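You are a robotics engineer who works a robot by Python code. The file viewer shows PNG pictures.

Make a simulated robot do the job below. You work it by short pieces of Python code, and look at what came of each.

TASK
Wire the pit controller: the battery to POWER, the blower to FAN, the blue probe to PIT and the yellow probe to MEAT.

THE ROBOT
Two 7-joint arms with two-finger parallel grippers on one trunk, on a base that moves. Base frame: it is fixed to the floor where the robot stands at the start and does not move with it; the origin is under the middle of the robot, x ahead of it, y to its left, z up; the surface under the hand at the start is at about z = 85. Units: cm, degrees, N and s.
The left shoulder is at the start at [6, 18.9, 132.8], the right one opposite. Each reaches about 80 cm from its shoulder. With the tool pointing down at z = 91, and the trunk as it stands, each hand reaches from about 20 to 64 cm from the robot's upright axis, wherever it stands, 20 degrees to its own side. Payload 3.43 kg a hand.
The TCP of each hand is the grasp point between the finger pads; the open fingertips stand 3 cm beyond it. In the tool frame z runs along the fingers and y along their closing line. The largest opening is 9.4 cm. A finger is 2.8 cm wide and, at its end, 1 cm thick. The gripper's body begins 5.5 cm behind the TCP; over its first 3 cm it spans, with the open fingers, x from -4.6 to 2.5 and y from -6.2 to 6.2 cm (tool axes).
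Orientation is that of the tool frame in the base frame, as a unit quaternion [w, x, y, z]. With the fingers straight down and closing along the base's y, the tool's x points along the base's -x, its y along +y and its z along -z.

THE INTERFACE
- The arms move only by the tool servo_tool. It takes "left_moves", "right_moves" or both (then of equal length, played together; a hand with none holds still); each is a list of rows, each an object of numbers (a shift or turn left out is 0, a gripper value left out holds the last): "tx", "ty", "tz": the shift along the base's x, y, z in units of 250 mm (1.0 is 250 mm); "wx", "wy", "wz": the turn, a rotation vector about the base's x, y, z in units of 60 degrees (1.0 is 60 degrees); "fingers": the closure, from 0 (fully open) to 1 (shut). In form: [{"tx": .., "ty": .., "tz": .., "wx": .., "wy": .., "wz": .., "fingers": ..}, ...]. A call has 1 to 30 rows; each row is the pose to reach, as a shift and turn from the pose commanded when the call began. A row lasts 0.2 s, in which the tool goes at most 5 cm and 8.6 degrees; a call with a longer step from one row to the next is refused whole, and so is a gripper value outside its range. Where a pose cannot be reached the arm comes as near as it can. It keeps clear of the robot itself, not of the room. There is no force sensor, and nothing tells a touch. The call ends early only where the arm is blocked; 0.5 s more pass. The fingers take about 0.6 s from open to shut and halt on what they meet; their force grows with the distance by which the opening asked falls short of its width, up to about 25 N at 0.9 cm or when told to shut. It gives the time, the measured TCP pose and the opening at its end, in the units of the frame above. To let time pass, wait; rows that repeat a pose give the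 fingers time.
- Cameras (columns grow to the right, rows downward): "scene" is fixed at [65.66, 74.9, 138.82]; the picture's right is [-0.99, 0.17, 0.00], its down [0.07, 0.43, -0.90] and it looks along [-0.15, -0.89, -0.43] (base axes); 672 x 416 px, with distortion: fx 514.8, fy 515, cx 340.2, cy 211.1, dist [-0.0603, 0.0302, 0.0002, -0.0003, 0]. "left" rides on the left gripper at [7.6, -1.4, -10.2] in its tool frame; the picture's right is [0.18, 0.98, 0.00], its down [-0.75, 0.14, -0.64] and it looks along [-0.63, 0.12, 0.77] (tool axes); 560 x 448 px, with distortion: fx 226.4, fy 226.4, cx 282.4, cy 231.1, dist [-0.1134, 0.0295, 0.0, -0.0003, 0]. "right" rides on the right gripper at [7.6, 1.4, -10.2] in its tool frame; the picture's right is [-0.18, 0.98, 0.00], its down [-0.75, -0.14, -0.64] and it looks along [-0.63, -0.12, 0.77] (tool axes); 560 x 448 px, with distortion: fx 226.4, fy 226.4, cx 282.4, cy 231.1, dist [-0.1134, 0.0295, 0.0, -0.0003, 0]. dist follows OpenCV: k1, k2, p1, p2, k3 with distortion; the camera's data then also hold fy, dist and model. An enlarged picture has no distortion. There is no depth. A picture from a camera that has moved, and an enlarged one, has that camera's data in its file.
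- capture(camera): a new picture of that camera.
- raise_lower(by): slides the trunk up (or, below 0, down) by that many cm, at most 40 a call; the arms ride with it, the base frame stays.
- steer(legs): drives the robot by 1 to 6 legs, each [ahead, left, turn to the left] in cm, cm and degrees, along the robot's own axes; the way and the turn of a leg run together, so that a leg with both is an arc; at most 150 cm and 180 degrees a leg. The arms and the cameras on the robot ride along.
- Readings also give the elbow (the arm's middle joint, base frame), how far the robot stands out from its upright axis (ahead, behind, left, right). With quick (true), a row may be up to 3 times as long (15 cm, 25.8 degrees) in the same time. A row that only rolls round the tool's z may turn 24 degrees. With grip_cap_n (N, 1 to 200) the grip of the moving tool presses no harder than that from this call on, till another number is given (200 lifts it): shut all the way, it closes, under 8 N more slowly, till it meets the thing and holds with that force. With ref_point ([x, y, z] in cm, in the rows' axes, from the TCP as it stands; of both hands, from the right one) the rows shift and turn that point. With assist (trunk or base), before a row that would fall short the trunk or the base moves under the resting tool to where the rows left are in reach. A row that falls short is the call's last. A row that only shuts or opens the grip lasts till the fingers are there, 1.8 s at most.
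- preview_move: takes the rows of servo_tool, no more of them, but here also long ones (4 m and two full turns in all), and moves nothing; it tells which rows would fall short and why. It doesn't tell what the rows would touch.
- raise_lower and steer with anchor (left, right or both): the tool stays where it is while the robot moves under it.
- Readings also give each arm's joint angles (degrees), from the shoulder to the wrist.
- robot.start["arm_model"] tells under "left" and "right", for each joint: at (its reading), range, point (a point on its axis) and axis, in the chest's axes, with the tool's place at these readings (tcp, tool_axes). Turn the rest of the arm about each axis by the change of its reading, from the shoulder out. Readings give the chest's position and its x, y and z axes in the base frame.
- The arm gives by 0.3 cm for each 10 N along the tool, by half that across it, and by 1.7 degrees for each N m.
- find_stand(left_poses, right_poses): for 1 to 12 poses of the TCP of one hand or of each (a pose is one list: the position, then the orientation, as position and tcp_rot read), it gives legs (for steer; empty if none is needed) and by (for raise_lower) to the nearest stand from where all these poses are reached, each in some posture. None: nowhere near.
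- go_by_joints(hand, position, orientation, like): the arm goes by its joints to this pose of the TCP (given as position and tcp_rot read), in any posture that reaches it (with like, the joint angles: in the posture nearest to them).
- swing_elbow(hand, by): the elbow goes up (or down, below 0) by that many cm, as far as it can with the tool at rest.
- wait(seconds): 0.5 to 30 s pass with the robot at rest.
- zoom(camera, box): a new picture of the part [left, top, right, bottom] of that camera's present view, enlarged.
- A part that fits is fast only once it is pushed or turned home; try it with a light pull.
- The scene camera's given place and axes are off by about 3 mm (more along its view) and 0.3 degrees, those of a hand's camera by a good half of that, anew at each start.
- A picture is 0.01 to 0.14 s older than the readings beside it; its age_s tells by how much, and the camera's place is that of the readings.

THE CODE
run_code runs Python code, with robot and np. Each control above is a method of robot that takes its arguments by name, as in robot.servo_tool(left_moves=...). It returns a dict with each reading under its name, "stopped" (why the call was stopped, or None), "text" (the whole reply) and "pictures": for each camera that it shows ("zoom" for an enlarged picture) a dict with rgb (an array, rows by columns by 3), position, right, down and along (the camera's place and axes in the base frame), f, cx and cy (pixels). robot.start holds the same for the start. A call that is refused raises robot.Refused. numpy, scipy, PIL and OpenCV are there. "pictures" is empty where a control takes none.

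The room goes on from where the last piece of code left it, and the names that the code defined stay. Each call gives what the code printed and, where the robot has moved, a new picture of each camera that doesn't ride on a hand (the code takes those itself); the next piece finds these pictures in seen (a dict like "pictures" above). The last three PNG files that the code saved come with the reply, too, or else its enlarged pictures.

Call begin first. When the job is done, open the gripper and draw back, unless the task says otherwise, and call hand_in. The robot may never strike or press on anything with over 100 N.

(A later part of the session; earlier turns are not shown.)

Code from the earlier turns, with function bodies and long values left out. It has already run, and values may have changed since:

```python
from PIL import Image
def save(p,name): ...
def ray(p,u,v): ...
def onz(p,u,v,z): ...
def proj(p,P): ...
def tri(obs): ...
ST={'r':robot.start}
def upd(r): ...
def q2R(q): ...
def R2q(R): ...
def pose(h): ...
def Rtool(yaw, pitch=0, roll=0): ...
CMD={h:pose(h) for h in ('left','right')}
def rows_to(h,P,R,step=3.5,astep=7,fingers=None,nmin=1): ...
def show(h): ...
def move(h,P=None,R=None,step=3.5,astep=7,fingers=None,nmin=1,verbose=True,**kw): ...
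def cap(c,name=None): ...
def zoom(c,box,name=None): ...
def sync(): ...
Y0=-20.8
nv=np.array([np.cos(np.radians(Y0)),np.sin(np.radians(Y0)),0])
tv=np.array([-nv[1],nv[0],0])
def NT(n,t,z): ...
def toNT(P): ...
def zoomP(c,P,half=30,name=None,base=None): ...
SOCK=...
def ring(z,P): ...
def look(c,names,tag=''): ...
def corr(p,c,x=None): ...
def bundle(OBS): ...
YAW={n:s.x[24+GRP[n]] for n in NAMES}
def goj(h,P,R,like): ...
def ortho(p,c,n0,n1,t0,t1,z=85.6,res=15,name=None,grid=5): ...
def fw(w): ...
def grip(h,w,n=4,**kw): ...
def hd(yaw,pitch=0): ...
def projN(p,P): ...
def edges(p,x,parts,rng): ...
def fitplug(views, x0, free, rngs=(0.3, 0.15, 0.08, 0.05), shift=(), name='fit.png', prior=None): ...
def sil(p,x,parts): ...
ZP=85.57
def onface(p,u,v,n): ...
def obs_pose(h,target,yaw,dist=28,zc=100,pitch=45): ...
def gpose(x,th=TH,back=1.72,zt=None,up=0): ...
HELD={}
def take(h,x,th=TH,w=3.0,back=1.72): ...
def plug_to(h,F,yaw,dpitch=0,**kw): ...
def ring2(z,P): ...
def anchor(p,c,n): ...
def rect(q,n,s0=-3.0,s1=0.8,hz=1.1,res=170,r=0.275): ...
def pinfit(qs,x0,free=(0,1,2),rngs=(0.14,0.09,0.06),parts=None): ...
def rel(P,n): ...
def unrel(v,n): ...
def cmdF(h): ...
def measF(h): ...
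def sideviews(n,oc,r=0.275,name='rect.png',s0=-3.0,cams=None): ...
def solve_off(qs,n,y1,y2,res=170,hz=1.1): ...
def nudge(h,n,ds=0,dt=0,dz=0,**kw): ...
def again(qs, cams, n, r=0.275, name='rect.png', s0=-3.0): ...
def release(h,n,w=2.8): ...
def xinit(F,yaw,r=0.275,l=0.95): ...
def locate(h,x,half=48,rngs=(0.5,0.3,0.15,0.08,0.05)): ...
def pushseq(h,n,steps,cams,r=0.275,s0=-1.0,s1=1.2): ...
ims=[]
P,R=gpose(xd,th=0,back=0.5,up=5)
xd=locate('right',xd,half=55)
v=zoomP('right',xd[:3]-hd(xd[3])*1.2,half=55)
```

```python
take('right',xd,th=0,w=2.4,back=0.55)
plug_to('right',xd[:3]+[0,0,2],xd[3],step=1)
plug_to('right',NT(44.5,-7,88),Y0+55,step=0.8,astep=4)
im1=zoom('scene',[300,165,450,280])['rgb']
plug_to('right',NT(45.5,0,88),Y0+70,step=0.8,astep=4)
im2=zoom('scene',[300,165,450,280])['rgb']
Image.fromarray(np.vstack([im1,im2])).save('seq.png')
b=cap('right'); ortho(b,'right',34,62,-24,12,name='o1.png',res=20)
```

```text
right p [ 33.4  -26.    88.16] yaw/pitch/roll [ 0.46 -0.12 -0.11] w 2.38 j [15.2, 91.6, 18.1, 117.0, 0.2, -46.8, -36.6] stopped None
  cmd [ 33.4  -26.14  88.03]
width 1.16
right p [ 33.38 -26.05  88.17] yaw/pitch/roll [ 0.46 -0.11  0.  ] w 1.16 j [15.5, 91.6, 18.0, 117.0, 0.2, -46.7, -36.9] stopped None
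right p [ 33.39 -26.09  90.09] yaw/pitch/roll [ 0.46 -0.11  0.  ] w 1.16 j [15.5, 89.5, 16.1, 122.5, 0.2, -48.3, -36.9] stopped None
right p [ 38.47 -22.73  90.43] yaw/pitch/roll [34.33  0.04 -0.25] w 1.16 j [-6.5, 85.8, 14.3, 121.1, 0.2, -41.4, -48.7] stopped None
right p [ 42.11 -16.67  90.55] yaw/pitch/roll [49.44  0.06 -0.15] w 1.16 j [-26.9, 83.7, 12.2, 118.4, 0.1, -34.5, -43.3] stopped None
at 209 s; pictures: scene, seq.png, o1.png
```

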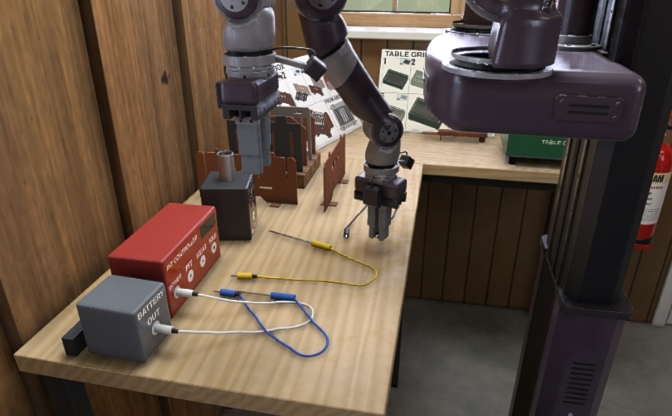

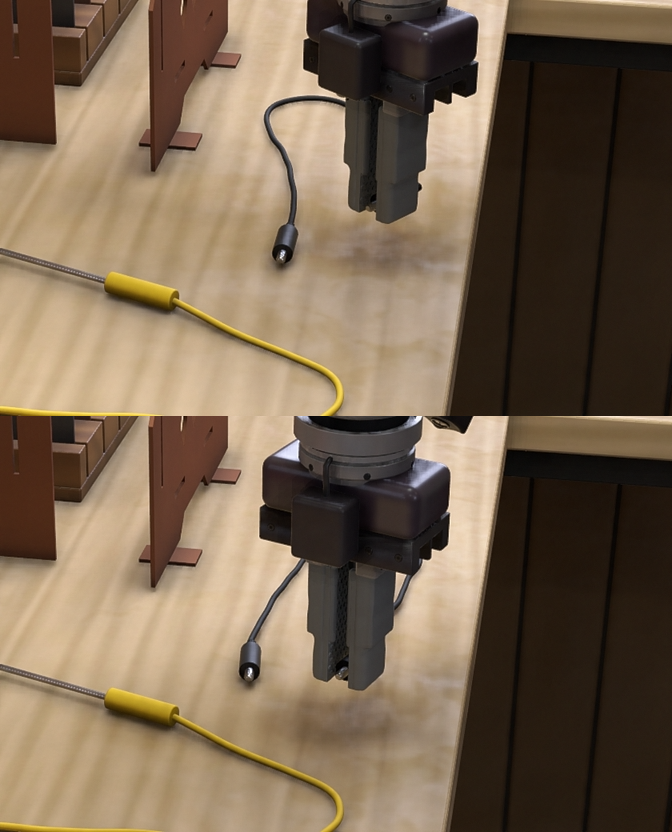

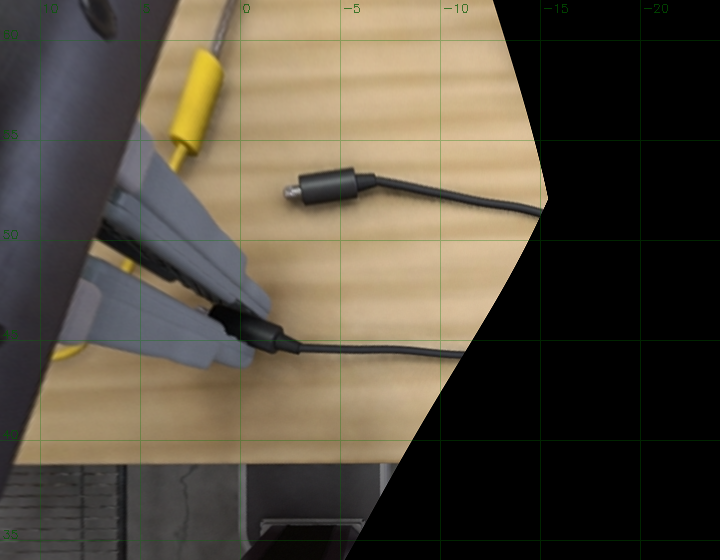

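```python
plug_to('right',NT(46,0,ZP+0.06),Y0+75,step=0.7,astep=4)
grip('right',2.4)
move('right',CMD['right'][0]+[0,0,10],step=2)
move('right',NT(50,-24,106),Rtool(Y0+80,0))
xd=xinit(NT(46,0,0),Y0+75)
P,R=gpose(xd,th=0,up=5)
print(robot.preview_move(left_moves=rows_to('left',P+[0,0,10],R))['text'])
move('left',P+[0,0,10],R,fingers=fw(3.6))
move('left',P,R,step=2)
xd=locate('left',xd,half=55)
```

```text
right p [ 42.79 -16.73  88.14] yaw/pitch/roll [54.51 -0.05 -0.1 ] w 1.16 j [-26.4, 87.7, 11.6, 113.3, 0.3, -32.8, -49.0] stopped None
width 2.39
right p [ 42.66 -16.78  97.94] yaw/pitch/roll [54.51 -0.1   0.05] w 2.39 j [-26.4, 71.3, 9.9, 132.2, 0.2, -33.5, -48.9] stopped None
right p [ 38.12 -40.26 106.01] yaw/pitch/roll [59.18  0.11  0.2 ] w 2.39 j [34.8, 52.9, 5.6, 133.1, -0.3, -11.5, -114.3] stopped None
every row is in reach
left p [ 41.91 -17.69 103.16] yaw/pitch/roll [54.1   0.46 -0.11] w 3.55 j [-60.8, 42.6, 37.5, 90.8, -2.2, 9.4, 137.8] stopped None
left p [ 41.83 -17.78  93.17] yaw/pitch/roll [54.    0.41  0.05] w 3.55 j [-60.8, 61.6, 37.8, 76.1, -1.7, 4.7, 137.3] stopped None
fit F [ 43.2  -16.56  85.57] NT [46.26 -0.14 85.57] yaw,pitch [57.94  0.  ] R,L,r,l [0.64, 2.78, 0.275, 0.95] med res 0.009 shift []
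at 223 s; pictures: scene, z2.png, fit.png
```

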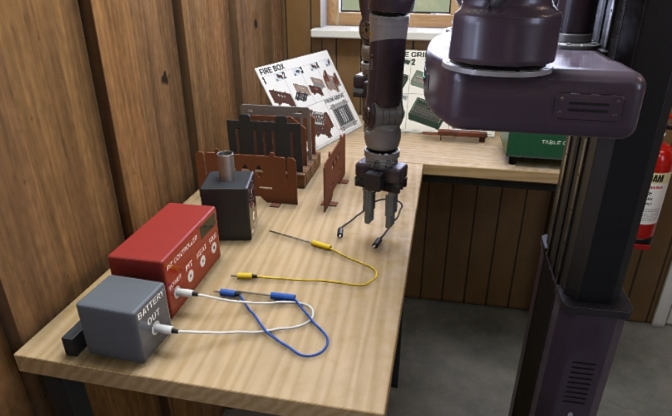

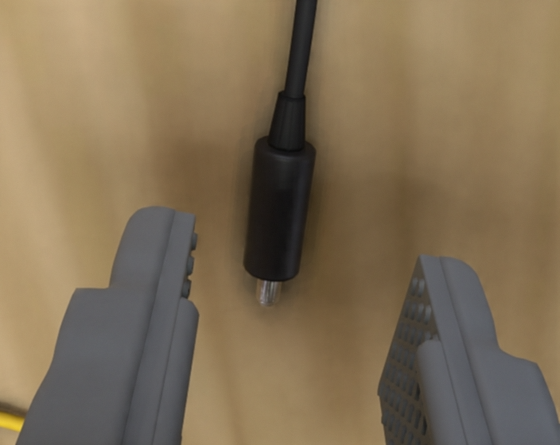

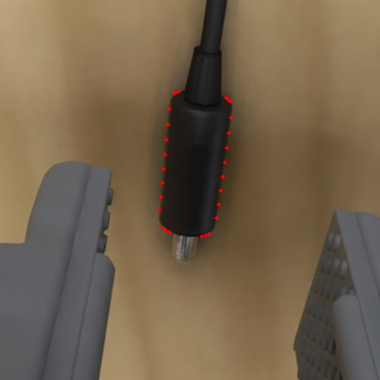

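```python
take('left',xd,th=0)
plug_to('left',xd[:3]+[0,0,5],xd[3],step=1)
plug_to('left',NT(48,14,92),Y0+60,step=1.0,astep=3)
z=zoom('scene',[280,170,450,300],'z1.png')
move('right',NT(53,-10,104),Rtool(Y0+100,0),fingers=fw(4))
b=cap('right'); ortho(b,'right',34,66,-24,16,name='o1.png',res=20)
```

```text
left p [ 42.08 -17.97  88.09] yaw/pitch/roll [58.05  0.51 -0.02] w 2.96 j [-60.5, 72.7, 35.5, 66.7, -4.0, 5.4, 143.1] stopped None
  cmd [ 42.29 -18.02  88.03]
width 1.14
left p [ 42.17 -18.14  88.3 ] yaw/pitch/roll [58.05  0.61 -0.08] w 1.14 j [-60.4, 72.7, 35.3, 66.7, -3.7, 5.6, 142.7] stopped None
left p [ 42.16 -17.94  93.11] yaw/pitch/roll [58.05  0.57  0.08] w 1.14 j [-60.5, 62.0, 37.6, 75.0, -3.6, 5.8, 142.7] stopped None
left p [48.42 -5.2  94.56] yaw/pitch/roll [39.05  0.4   0.1 ] w 1.14 j [-41.1, 48.9, 55.7, 86.6, 1.9, -11.2, 99.1] stopped None
right p [ 45.93 -28.1  104.08] yaw/pitch/roll [79.54  0.16  0.01] w 3.97 j [1.7, 55.9, 9.9, 131.4, -0.4, -17.4, -101.5] stopped None
at 233 s; pictures: scene, z1.png, o1.png
```

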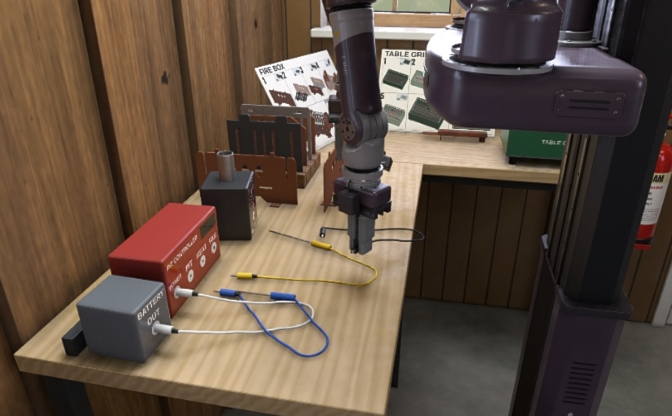

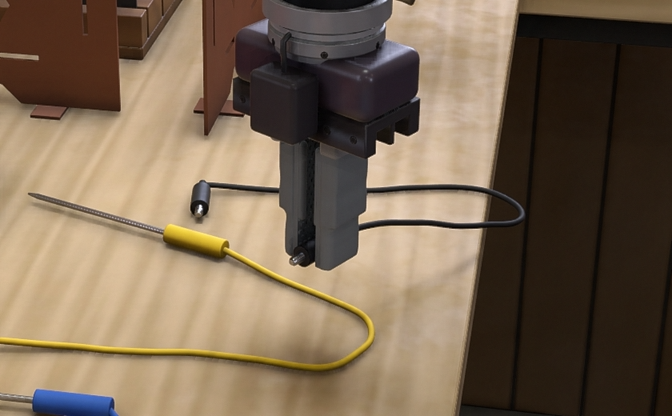

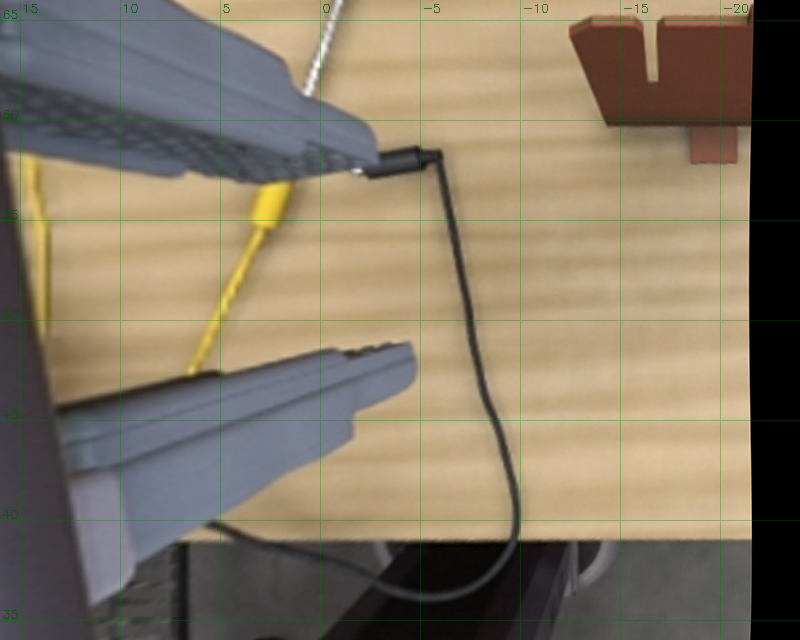

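```python
plug_to('left',NT(53,15,94),Y0+30,step=1.0,astep=3)
z=zoom('scene',[280,170,450,300],'z1.png')
move('right',NT(55,-4,102),Rtool(Y0+90,0),step=2)
b=cap('right'); ortho(b,'right',40,70,-20,12,name='o1.png',res=24,grid=2)
```

```text
left p [53.   -5.15 96.62] yaw/pitch/roll [9.17 0.14 0.33] w 1.14 j [-32.6, 46.8, 51.4, 88.3, 2.4, -6.4, 60.2] stopped None
right p [ 50.14 -23.25 102.12] yaw/pitch/roll [69.38 -0.22 -0.12] w 3.97 j [-11.3, 59.9, 8.8, 124.4, 0.9, -13.2, -79.5] stopped None
at 238 s; pictures: scene, z1.png, o1.png
```

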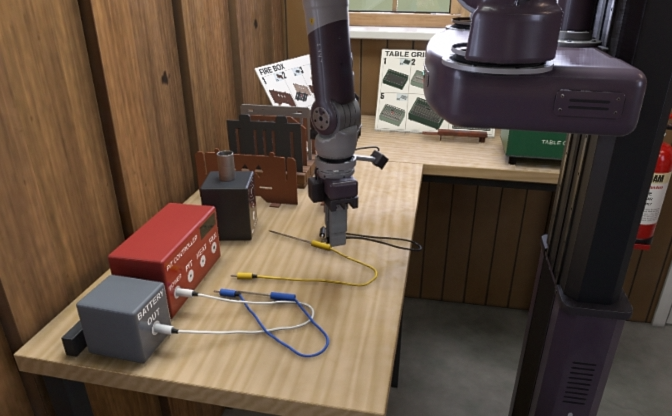

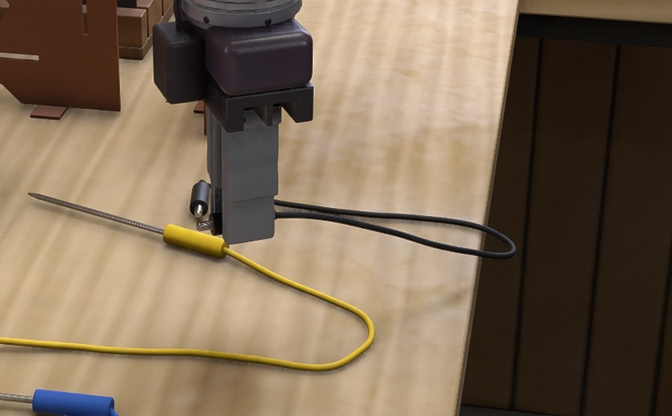

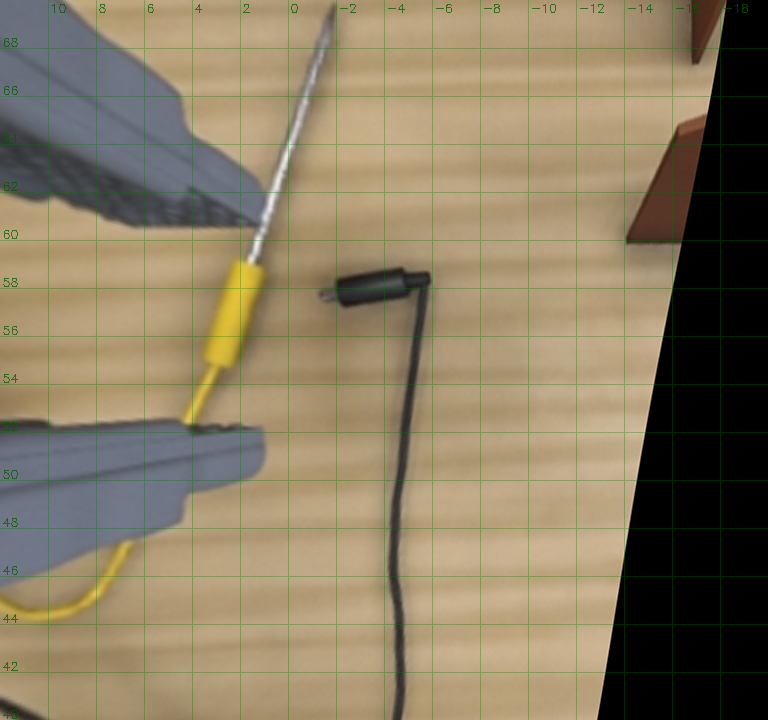

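```python
xk=xinit(NT(57.8,-2.1,0),Y0+100)
xk=locate('right',xk,half=40)
xg=xk.copy(); c=xk[:3]-hd(xk[3])*0.9; xg[3]=Y0+84; xg[:3]=c+hd(xg[3])*0.9
P,R=gpose(xg,th=0,back=0.9,up=11); move('right',P,R,step=2,fingers=fw(3.0))
P,R=gpose(xg,th=0,back=0.9,up=4); move('right',P,R,step=1.5)
take('right',xg,th=0,back=0.9)
plug_to('right',xg[:3]+[0,0,2.5],xg[3],step=1)
plug_to('right',NT(58,-3.5,88.1),Y0+20,step=1,astep=5)
plug_to('right',NT(64.5,-5.5,88.1),Y0+3,step=1,astep=5)
z=zoom('scene',[230,170,450,306],'z1.png')
b=cap('right'); ortho(b,'right',46,76,-20,12,name='o1.png',res=24,grid=2)
```

```text
fit F [ 53.23 -22.51  85.57] NT [57.75 -2.14 85.57] yaw,pitch [78.98  0.  ] R,L,r,l [0.64, 2.78, 0.275, 0.95] med res 0.005 shift []
right p [ 53.09 -23.41  99.12] yaw/pitch/roll [63.5  -0.1   0.06] w 3.0 j [-12.0, 66.0, 7.2, 115.5, 1.0, -8.7, -73.0] stopped None
right p [ 53.21 -23.43  92.06] yaw/pitch/roll [63.5  -0.1   0.06] w 3.0 j [-11.9, 78.4, 8.3, 103.7, 0.7, -10.4, -72.9] stopped None
right p [ 53.05 -23.48  88.07] yaw/pitch/roll [63.5  -0.1   0.06] w 3.0 j [-11.8, 85.7, 8.3, 96.3, 0.7, -10.2, -73.0] stopped None
  cmd [ 53.06 -23.39  88.03]
width 1.18
right p [ 53.05 -23.43  88.09] yaw/pitch/roll [63.5  -0.1   0.06] w 1.18 j [-11.9, 85.6, 8.3, 96.3, 0.5, -10.2, -72.7] stopped None
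right p [ 53.13 -23.41  90.62] yaw/pitch/roll [63.5  -0.1   0.06] w 1.18 j [-11.8, 80.8, 9.0, 100.7, 0.5, -10.5, -72.7] stopped None
right p [ 52.08 -23.83  90.61] yaw/pitch/roll [-0.57 -0.23  0.11] w 1.18 j [-10.6, 79.3, 11.9, 100.9, 0.0, -11.9, -9.5] stopped None
right p [ 57.71 -27.79  90.69] yaw/pitch/roll [-17.36  -0.     0.  ] w 1.18 j [-5.9, 82.1, 6.6, 91.0, 4.0, 0.1, -1.4] stopped None
at 249 s; pictures: scene, fit.png, z1.png, o1.png
```

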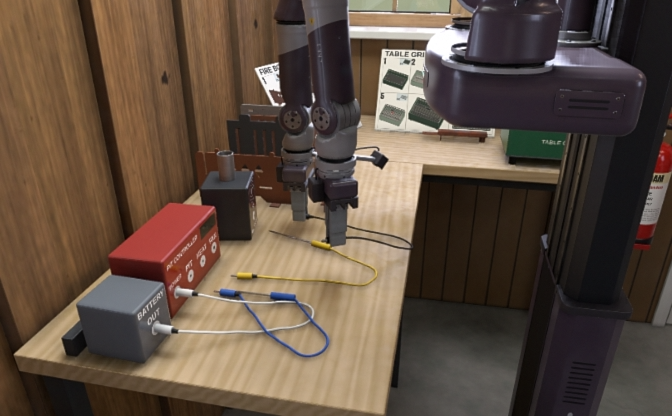

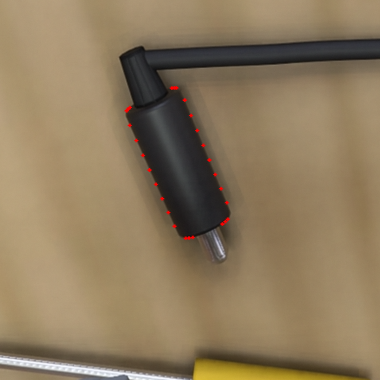

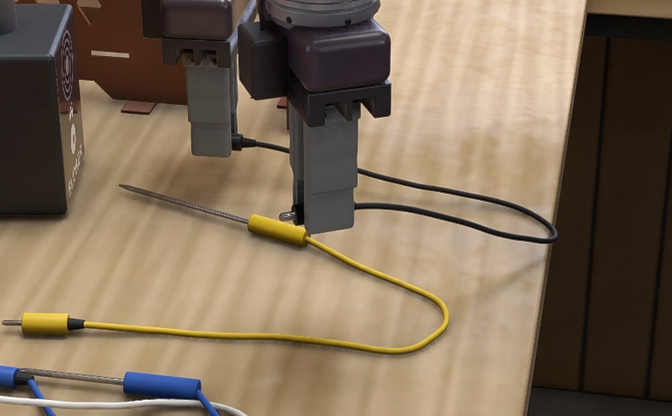

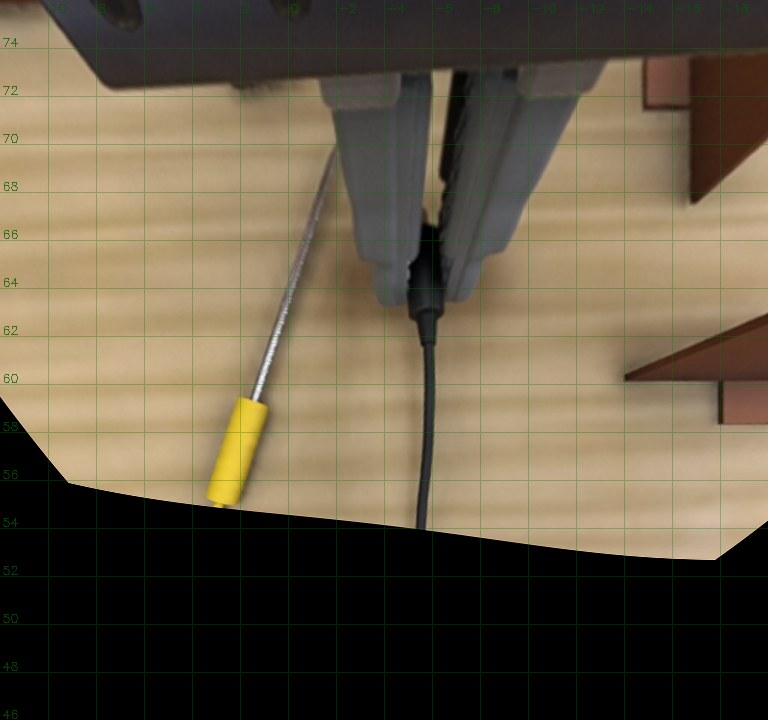

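```python
plug_to('right',NT(65,-4.6,ZP+0.06),Y0+6,step=0.7)
grip('right',2.4)
move('right',CMD['right'][0]+[0,0,1.2])
xk=xinit(NT(65,-4.6,0),Y0+6)
P,R=gpose(xk,th=18,up=3); move('right',P,R,step=1,astep=4,fingers=fw(3.4))
xk=locate('right',xk)
```

```text
right p [ 58.35 -27.33  88.15] yaw/pitch/roll [-14.59  -0.11  -0.01] w 1.19 j [-7.2, 87.2, 6.2, 84.8, -4.6, 1.8, 5.7] stopped None
width 2.37
right p [ 58.16 -27.22  89.35] yaw/pitch/roll [-14.59  -0.23  -0.03] w 2.37 j [-7.0, 84.8, 6.4, 87.3, -3.7, 1.4, 4.7] stopped None
right p [ 56.54 -26.76  91.31] yaw/pitch/roll [-14.77  18.01  -0.11] w 3.39 j [-7.4, 77.8, 16.4, 100.1, 1.1, -32.4, 0.5] stopped None
fit F [ 59.17 -27.33  85.57] NT [65.02 -4.54 85.57] yaw,pitch [-21.92   0.  ] R,L,r,l [0.64, 2.78, 0.275, 0.95] med res 0.008 shift []
at 254 s; pictures: scene, z2.png, fit.png
```

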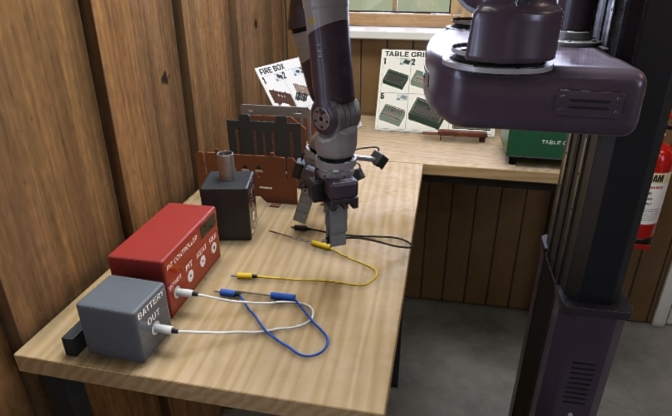

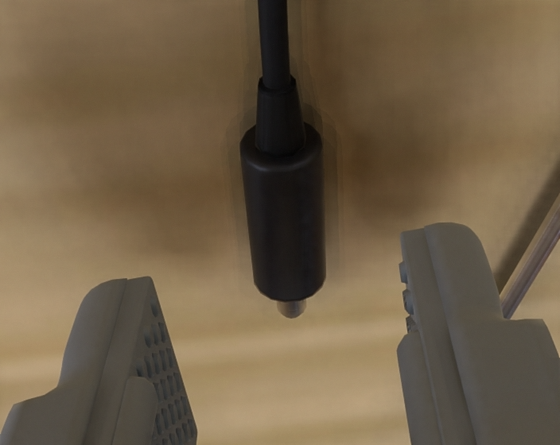

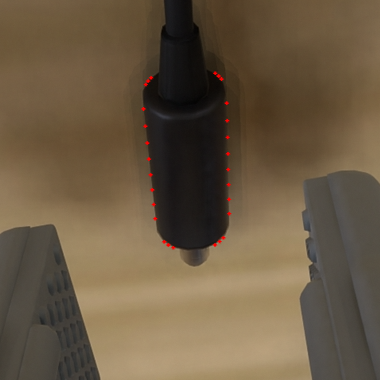

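```python
take('right',xk,th=18,w=2.7)
plug_to('right',NT(65,-5,89),Y0,step=1)
plug_to('left',NT(67,14,95),Y0+10,step=1.0,astep=3)
F=NT(68.5,11,88.5); R=Rtool(Y0+5,0)
print(robot.preview_move(left_moves=rows_to('left',F-R.apply(HELD['left']['F']),R))['text'])
plug_to('left',F,Y0+5,step=1.0,astep=3)
z=zoom('scene',[190,190,410,326],'z1.png')
a=cap('left'); ortho(a,'left',46,76,-8,24,name='o1.png',res=24,grid=2)
```

```text
right p [ 56.72 -26.37  88.24] yaw/pitch/roll [-21.62  17.9    0.14] w 2.67 j [-9.8, 83.5, 16.0, 94.0, 6.4, -31.3, 4.8] stopped None
  cmd [ 56.72 -26.34  88.22]
width 1.15
right p [ 56.7  -26.34  88.32] yaw/pitch/roll [-21.41  18.01  -0.47] w 1.15 j [-10.3, 83.5, 16.0, 94.0, 7.5, -31.3, 4.1] stopped None
right p [ 56.48 -26.79  91.86] yaw/pitch/roll [-20.44  17.75  -0.55] w 1.15 j [-8.7, 76.6, 17.2, 100.3, 5.7, -31.9, 3.2] stopped None
left p [ 65.81 -10.31  97.6 ] yaw/pitch/roll [-10.9    0.33   0.15] w 1.14 j [-22.3, 70.1, 14.9, 84.2, -1.2, 10.6, 33.4] stopped None
every row is in reach
left p [ 66.07 -13.5   91.01] yaw/pitch/roll [-15.74   0.23   0.03] w 1.14 j [-25.1, 85.7, 10.8, 67.5, -0.4, 15.6, 30.4] stopped None
at 263 s; pictures: scene, z1.png, o1.png
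```

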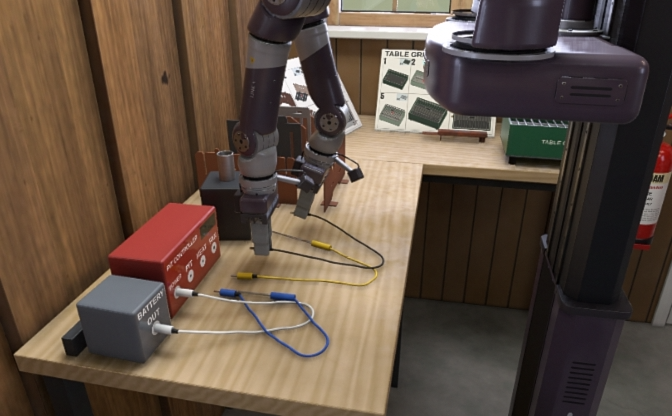

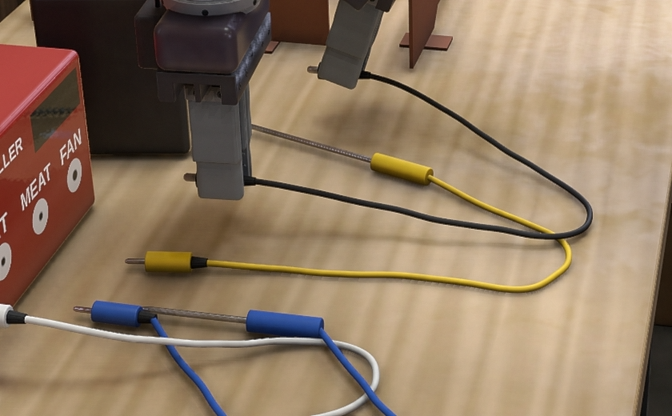

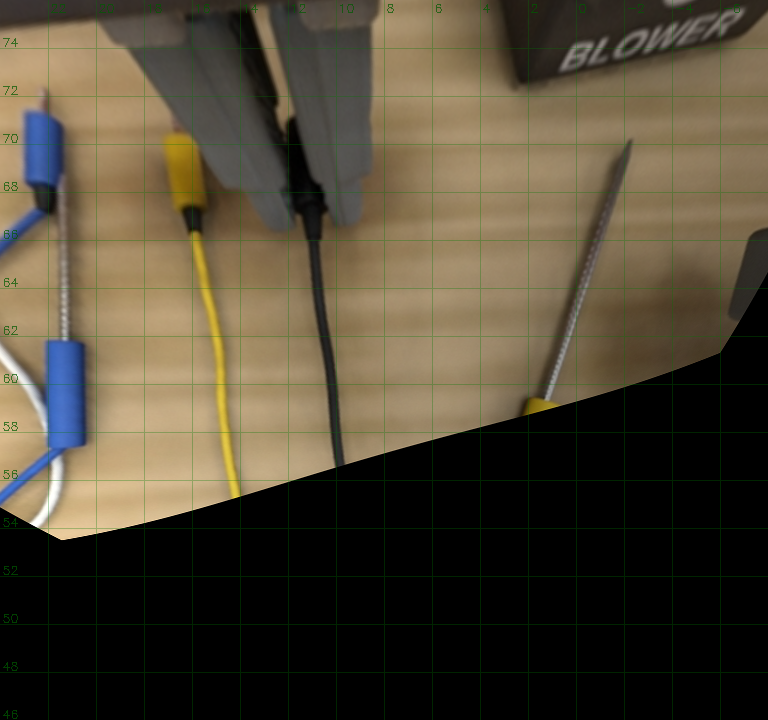

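```python
plug_to('left',NT(68.5,11,ZP+0.08),Y0+5,step=0.7)
grip('left',2.4)
move('left',CMD['left'][0]+[0,0,10]-nv*3+tv*3,step=2)
n='IN'
P,R=obs_pose('left',SOCK[n],YAW[n]-78,dist=26,zc=115,pitch=15); print(toNT(P))
print(robot.preview_move(left_moves=rows_to('left',P,R))['text'])
move('left',P,R,fingers=0)
look('left',['IN','FAN'])
plug_to('right',unrel([-4,0,0.1],n),YAW[n],step=1,astep=3)
a=cap('left','a.png')
zoomP('scene',SOCK[n]+[0,0,5],half=50,name='z1.png')
```

```text
left p [ 66.17 -13.5   88.18] yaw/pitch/roll [-15.74   0.23   0.03] w 1.14 j [-25.1, 91.9, 9.6, 61.5, -0.3, 16.7, 30.3] stopped None
width 2.33
left p [64.46 -9.86 98.21] yaw/pitch/roll [-15.74   0.23   0.03] w 2.33 j [-23.0, 66.7, 18.0, 87.0, -0.6, 8.0, 28.5] stopped None
[ 68.17  13.01 107.11]
every row is in reach
left p [ 68.4  -11.95 107.26] yaw/pitch/roll [-87.24  15.28   0.12] w 9.39 j [-15.9, 31.3, 61.9, 61.0, 37.3, 19.4, -85.3] stopped None
  IN none
  FAN [282.2 213.7] pred [271.23 229.71] axes [ 42.83 112.75] hole ratio 0.319
right p [ 61.33 -27.08  91.69] yaw/pitch/roll [-8.89 17.91 -0.34] w 1.15 j [-7.7, 81.0, 13.0, 91.0, -2.0, -23.0, -2.0] stopped None
at 273 s; pictures: scene, a.png, z1.png
```

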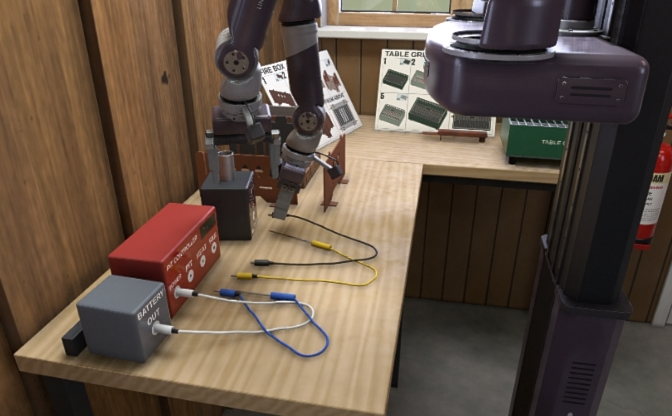

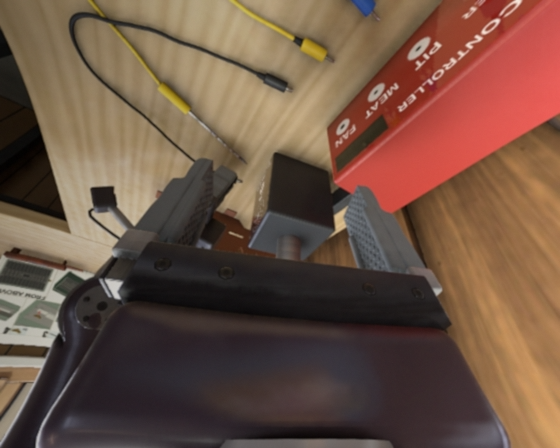

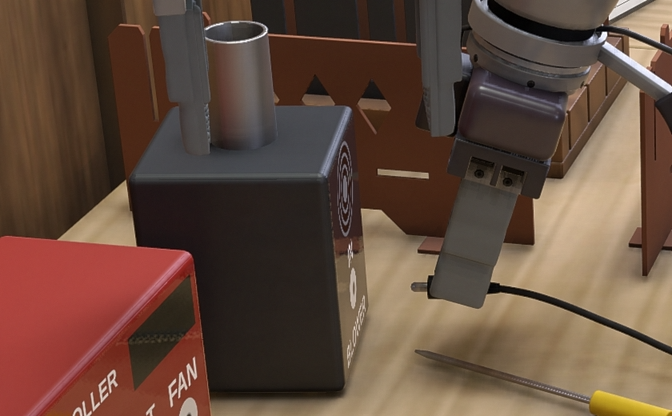

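```python
P,R=obs_pose('left',SOCK[n],YAW[n]-71,dist=26,zc=115,pitch=20); print(toNT(P))
move('left',P,R,step=2)
plug_to('right',unrel([-1.8,0,0.1],n),YAW[n],step=0.8)
qs=sideviews(n,'left')
print(rel(measF('right'),n))
Image.fromarray(qs[0]['rgb']).save('z1.png')
```

```text
[ 66.69  11.7  108.01]
left p [ 66.36 -12.74 108.18] yaw/pitch/roll [-80.13  20.11   0.06] w 9.39 j [-17.7, 21.7, 74.5, 58.3, 53.2, 16.5, -91.9] stopped None
right p [ 63.36 -27.42  91.75] yaw/pitch/roll [-8.87 17.81 -0.47] w 1.15 j [-8.1, 82.3, 11.1, 87.3, -2.0, -18.6, -1.5] stopped None
no ring in scene
[-1.88 -0.02  0.09]
at 278 s; pictures: scene, rect.png, z1.png
```

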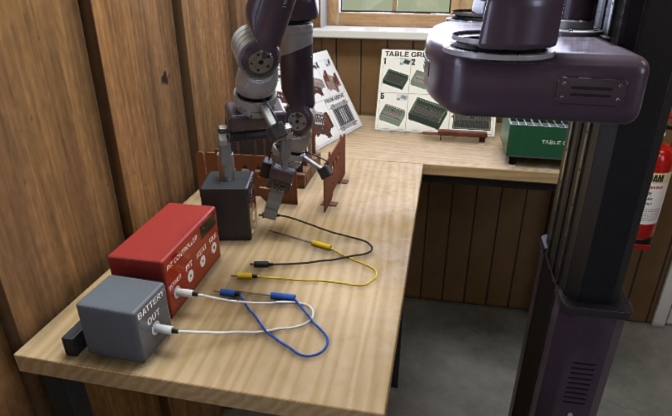

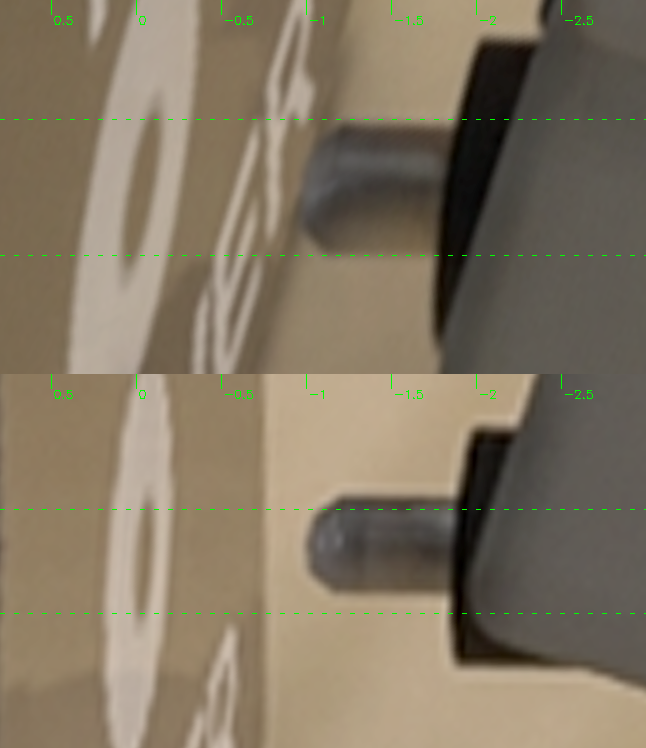

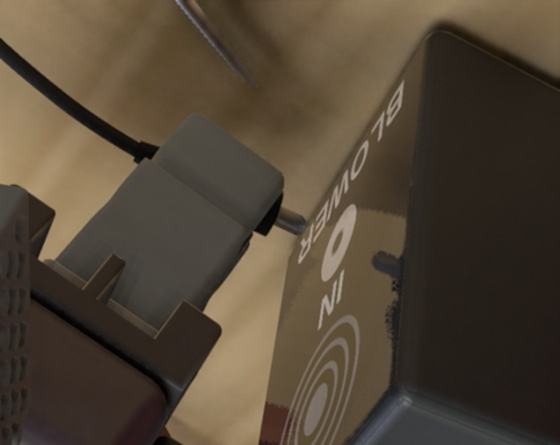

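```python
nudge('right',n,0.55,-0.15,-0.15,nmin=2)
q2=again(qs,('left','scene'),n)
Image.fromarray(np.hstack([rect(q,n,s0=-1.8,s1=0.7,hz=1.9,res=220) for q in q2])).save('rect.png')
print(rel(measF('right'),n),rel(cmdF('right'),n))
```

```text
right p [ 64.03 -27.77  91.7 ] yaw/pitch/roll [-8.87 17.81 -0.47] w 1.15 j [-8.0, 82.9, 10.5, 85.9, -2.4, -17.3, -1.3] stopped None
[-1.17 -0.26  0.04] [-1.25 -0.15 -0.05]
at 279 s; pictures: scene, rect.png
```

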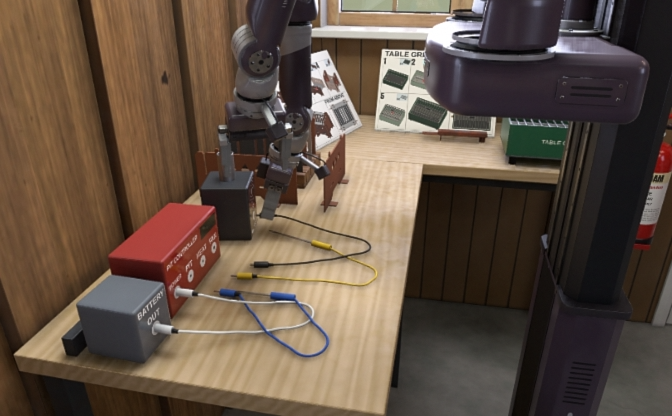

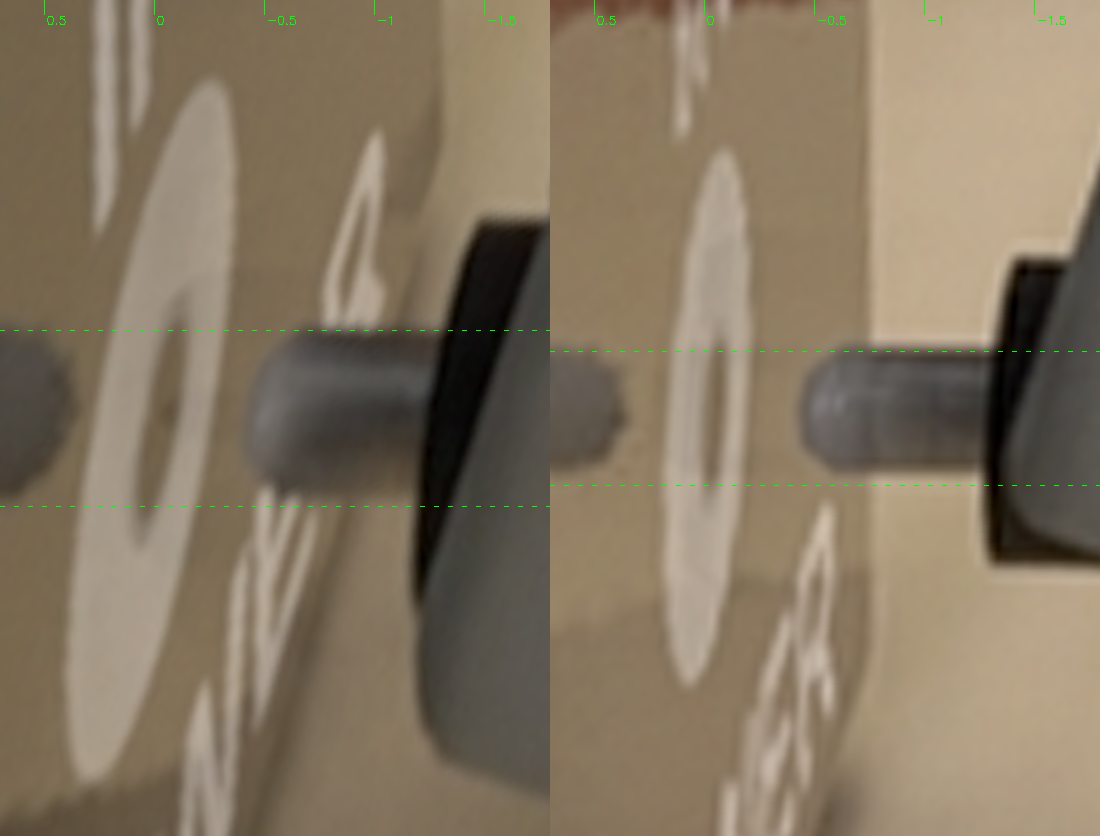

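```python
nudge('right',n,0.1,-0.02,-0.045,nmin=2)
def pushseq(h,n,steps,cams,r=0.275,s0=-1.0,s1=1.2):
    rows=[]
    for ds in steps:
        nudge(h,n,ds,step=0.15,verbose=False,nmin=2)
        q2=again(qs,cams,n,r=r)
        rows.append(np.vstack([rect(q,n,s0=s0,s1=s1,r=r,res=150) for q in q2]))
        print('meas',rel(measF(h),n),'cmd',rel(cmdF(h),n),'w',ST['r'][h+'_width'])
    show(h)
    Image.fromarray(np.hstack(rows)).save('seq.png')
pushseq('right',n,(0.7,0.4),('left','scene'))
```

```text
right p [ 64.15 -27.73  91.59] yaw/pitch/roll [-8.87 17.81 -0.47] w 1.15 j [-7.9, 83.0, 10.4, 85.7, -2.5, -17.2, -1.3] stopped None
meas [-0.55 -0.34  0.05] cmd [-0.45 -0.17 -0.1 ] w 1.15
meas [-0.35 -0.22 -0.07] cmd [-0.05 -0.17 -0.1 ] w 1.15
right p [ 64.85 -27.87  91.6 ] yaw/pitch/roll [-8.65 17.57 -0.41] w 1.15 j [-8.0, 83.8, 9.4, 83.9, -3.0, -14.7, -0.8] stopped None
at 282 s; pictures: scene, rect.png, seq.png
```

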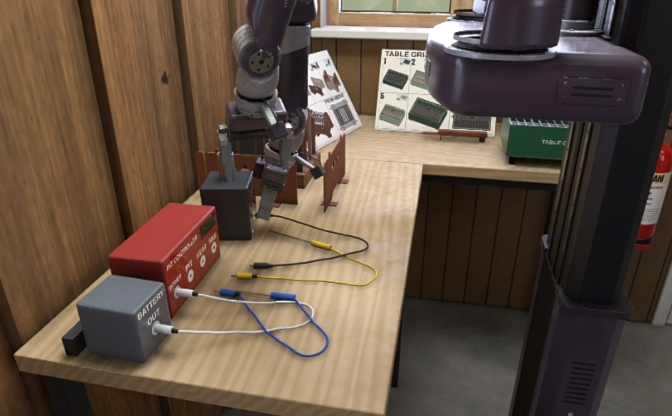

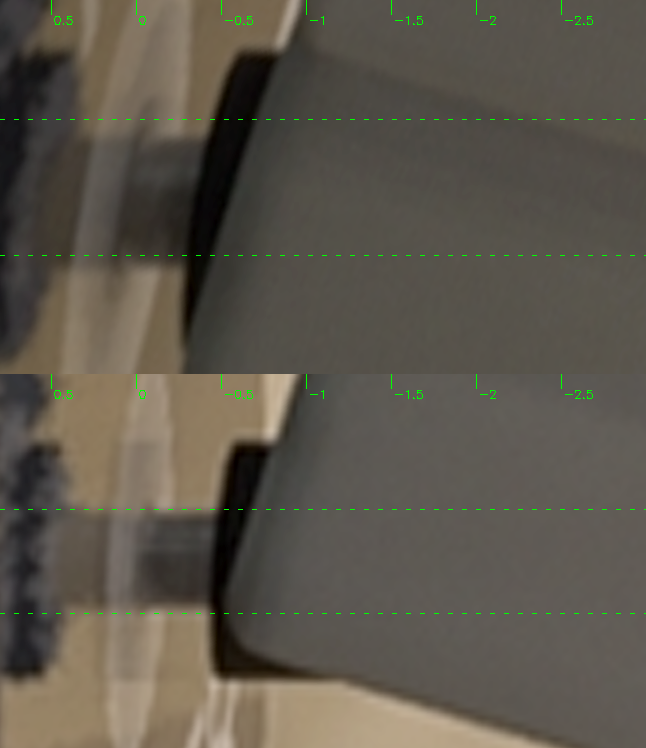

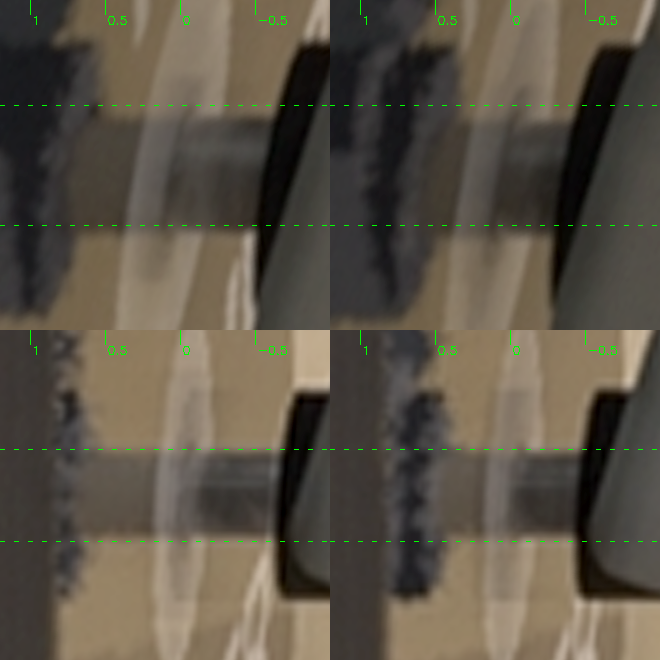

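```python
pushseq('right',n,(0.25,0.25,0.2),('left','scene'))
```

```text
meas [-0.05 -0.16 -0.04] cmd [ 0.2  -0.17 -0.1 ] w 1.15
meas [ 0.25 -0.14 -0.  ] cmd [ 0.45 -0.17 -0.1 ] w 1.15
meas [ 0.26 -0.14 -0.  ] cmd [ 0.65 -0.17 -0.1 ] w 1.15
right p [ 65.48 -27.87  91.68] yaw/pitch/roll [-8.87 17.33 -0.39] w 1.15 j [-8.0, 84.3, 8.8, 82.7, -3.3, -13.1, -0.5] stopped None
at 286 s; pictures: scene, rect.png, seq.png
```

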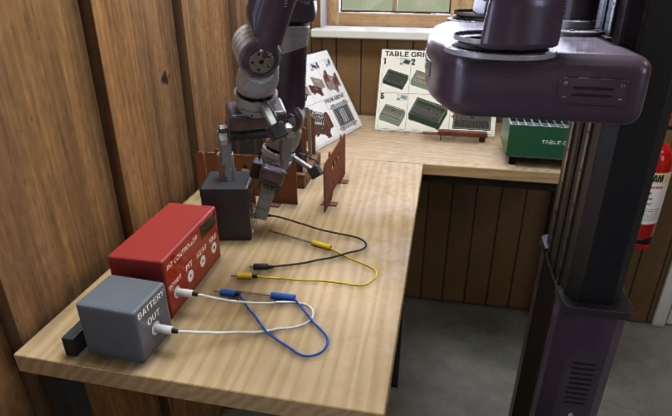

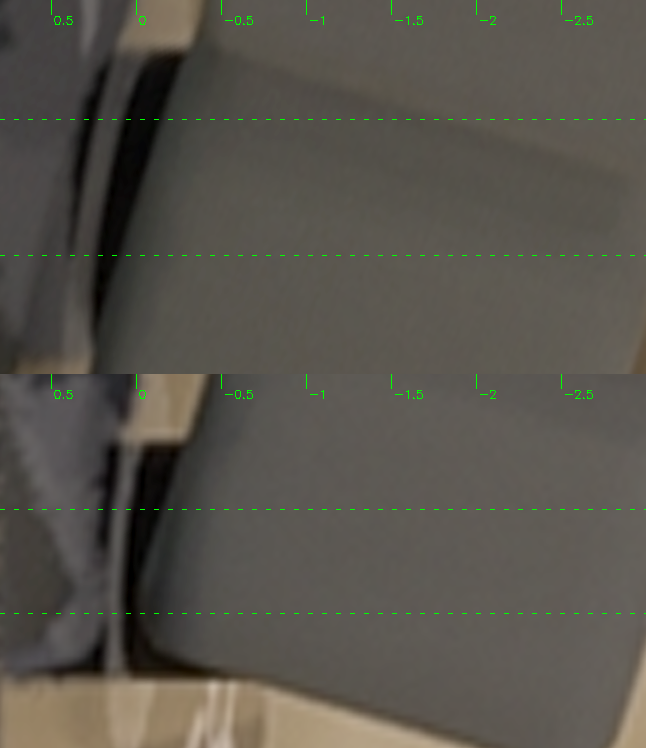

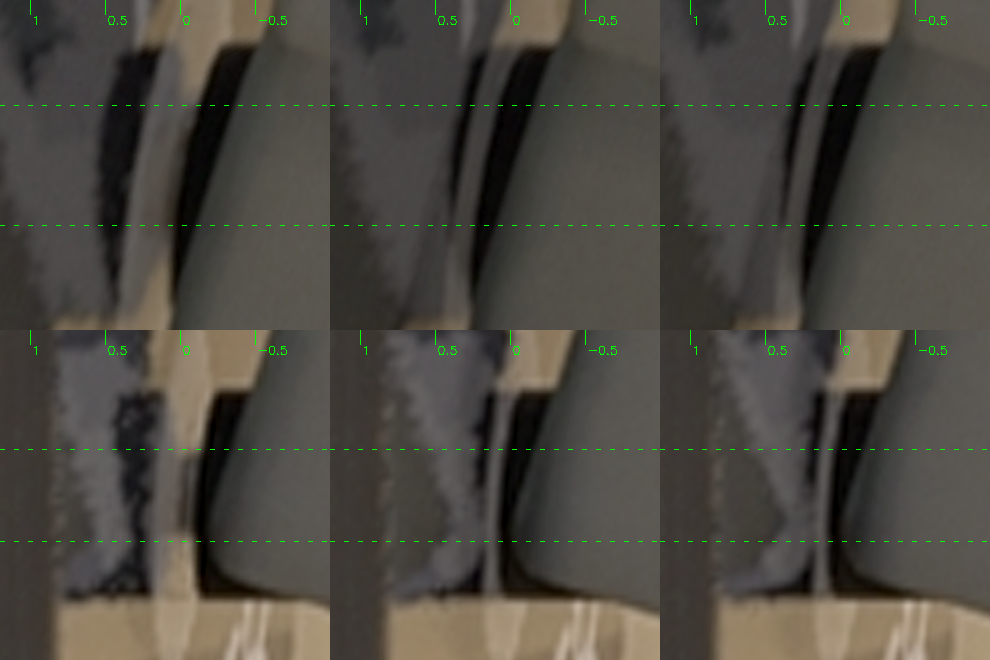

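```python
pushseq('right',n,(-0.42,-0.2,0.22),('left','scene'))
```

```text
meas [ 0.25 -0.14 -0.  ] cmd [ 0.23 -0.17 -0.1 ] w 1.15
meas [ 0.25 -0.12 -0.  ] cmd [ 0.03 -0.17 -0.1 ] w 1.15
meas [ 0.25 -0.13 -0.01] cmd [ 0.25 -0.17 -0.1 ] w 1.15
right p [ 65.45 -27.88  91.66] yaw/pitch/roll [-8.67 17.68 -0.28] w 1.15 j [-7.9, 84.0, 9.2, 83.1, -4.0, -14.2, -0.1] stopped None
at 287 s; pictures: scene, rect.png, seq.png
```

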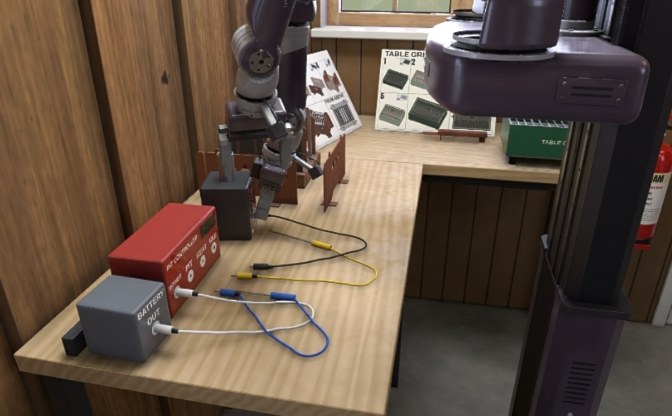

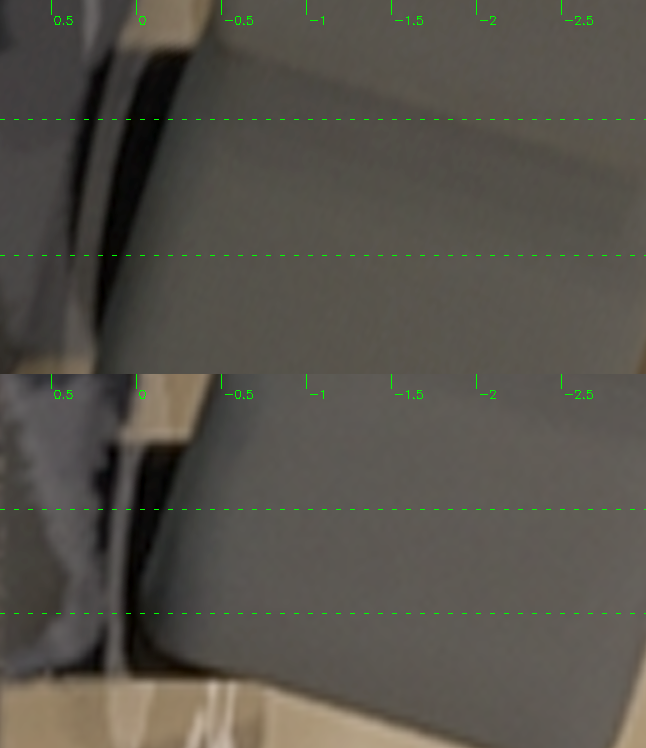

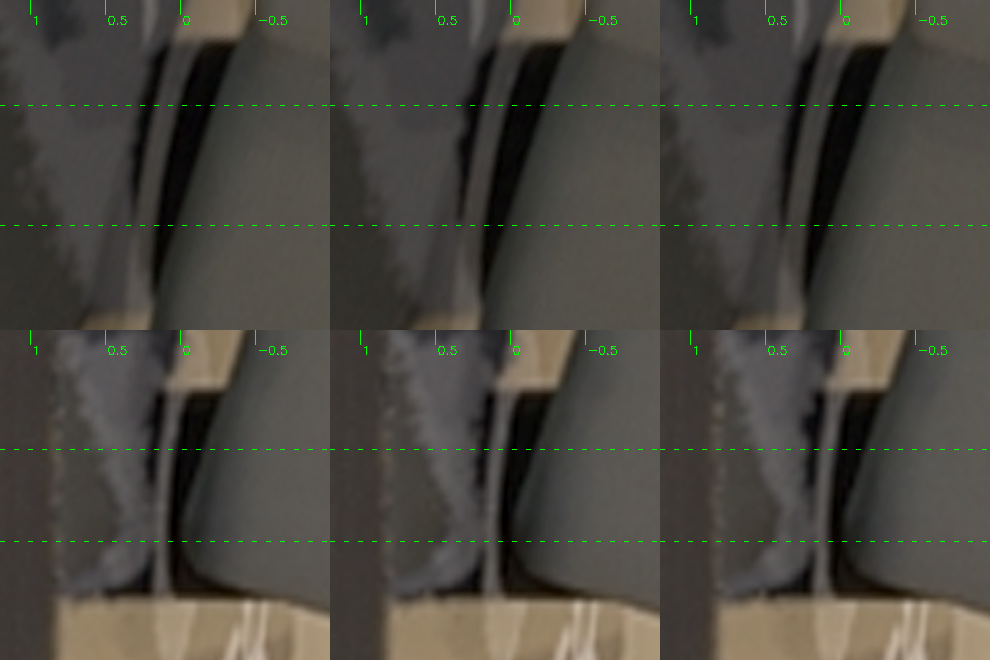

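```python
release('right',n)
zoomP('scene',SOCK[n]-hd(YAW[n])*1.5,half=34,name='z1.png')
n='FAN'
P,R=obs_pose('left',SOCK[n],YAW[n]-72,dist=25,zc=116,pitch=18); print(toNT(P))
print(robot.preview_move(left_moves=rows_to('left',P,R))['text'])
move('left',P,R,step=2.5)
xd=xinit(NT(69,11,0),Y0+5)
P,R=gpose(xd,th=15,up=4)
move('right',P+[0,0,5],R,step=2,fingers=fw(3.4))
move('right',P,R,step=2)
xd=locate('right',xd,half=55)
```

```text
width 2.77
right p [ 59.5  -27.03  99.72] yaw/pitch/roll [-8.67 18.02 -0.25] w 2.77 j [-7.1, 64.6, 16.6, 105.9, -2.9, -25.1, -1.9] stopped None
[ 72.68  27.08 108.65]
every row is in reach
left p [ 77.63  -0.59 108.75] yaw/pitch/roll [-91.97  18.07  -0.02] w 9.39 j [5.9, 33.5, 62.6, 49.6, 32.6, 34.3, -104.4] stopped None
right p [ 66.2  -13.66  97.2 ] yaw/pitch/roll [-15.59  14.92  -0.51] w 3.37 j [-30.7, 76.8, 3.4, 93.5, 44.0, -9.7, -18.7] stopped None
right p [ 66.13 -13.57  92.3 ] yaw/pitch/roll [-15.59  14.92  -0.51] w 3.37 j [-30.8, 85.4, 3.7, 84.8, 43.0, -10.0, -17.6] stopped None
fit F [ 68.41 -14.22  85.57] NT [69.   11.   85.57] yaw,pitch [-15.8   0. ] R,L,r,l [0.64, 2.78, 0.275, 0.95] med res 0.000 shift []
at 297 s; pictures: scene, z1.png, z2.png, fit.png
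```

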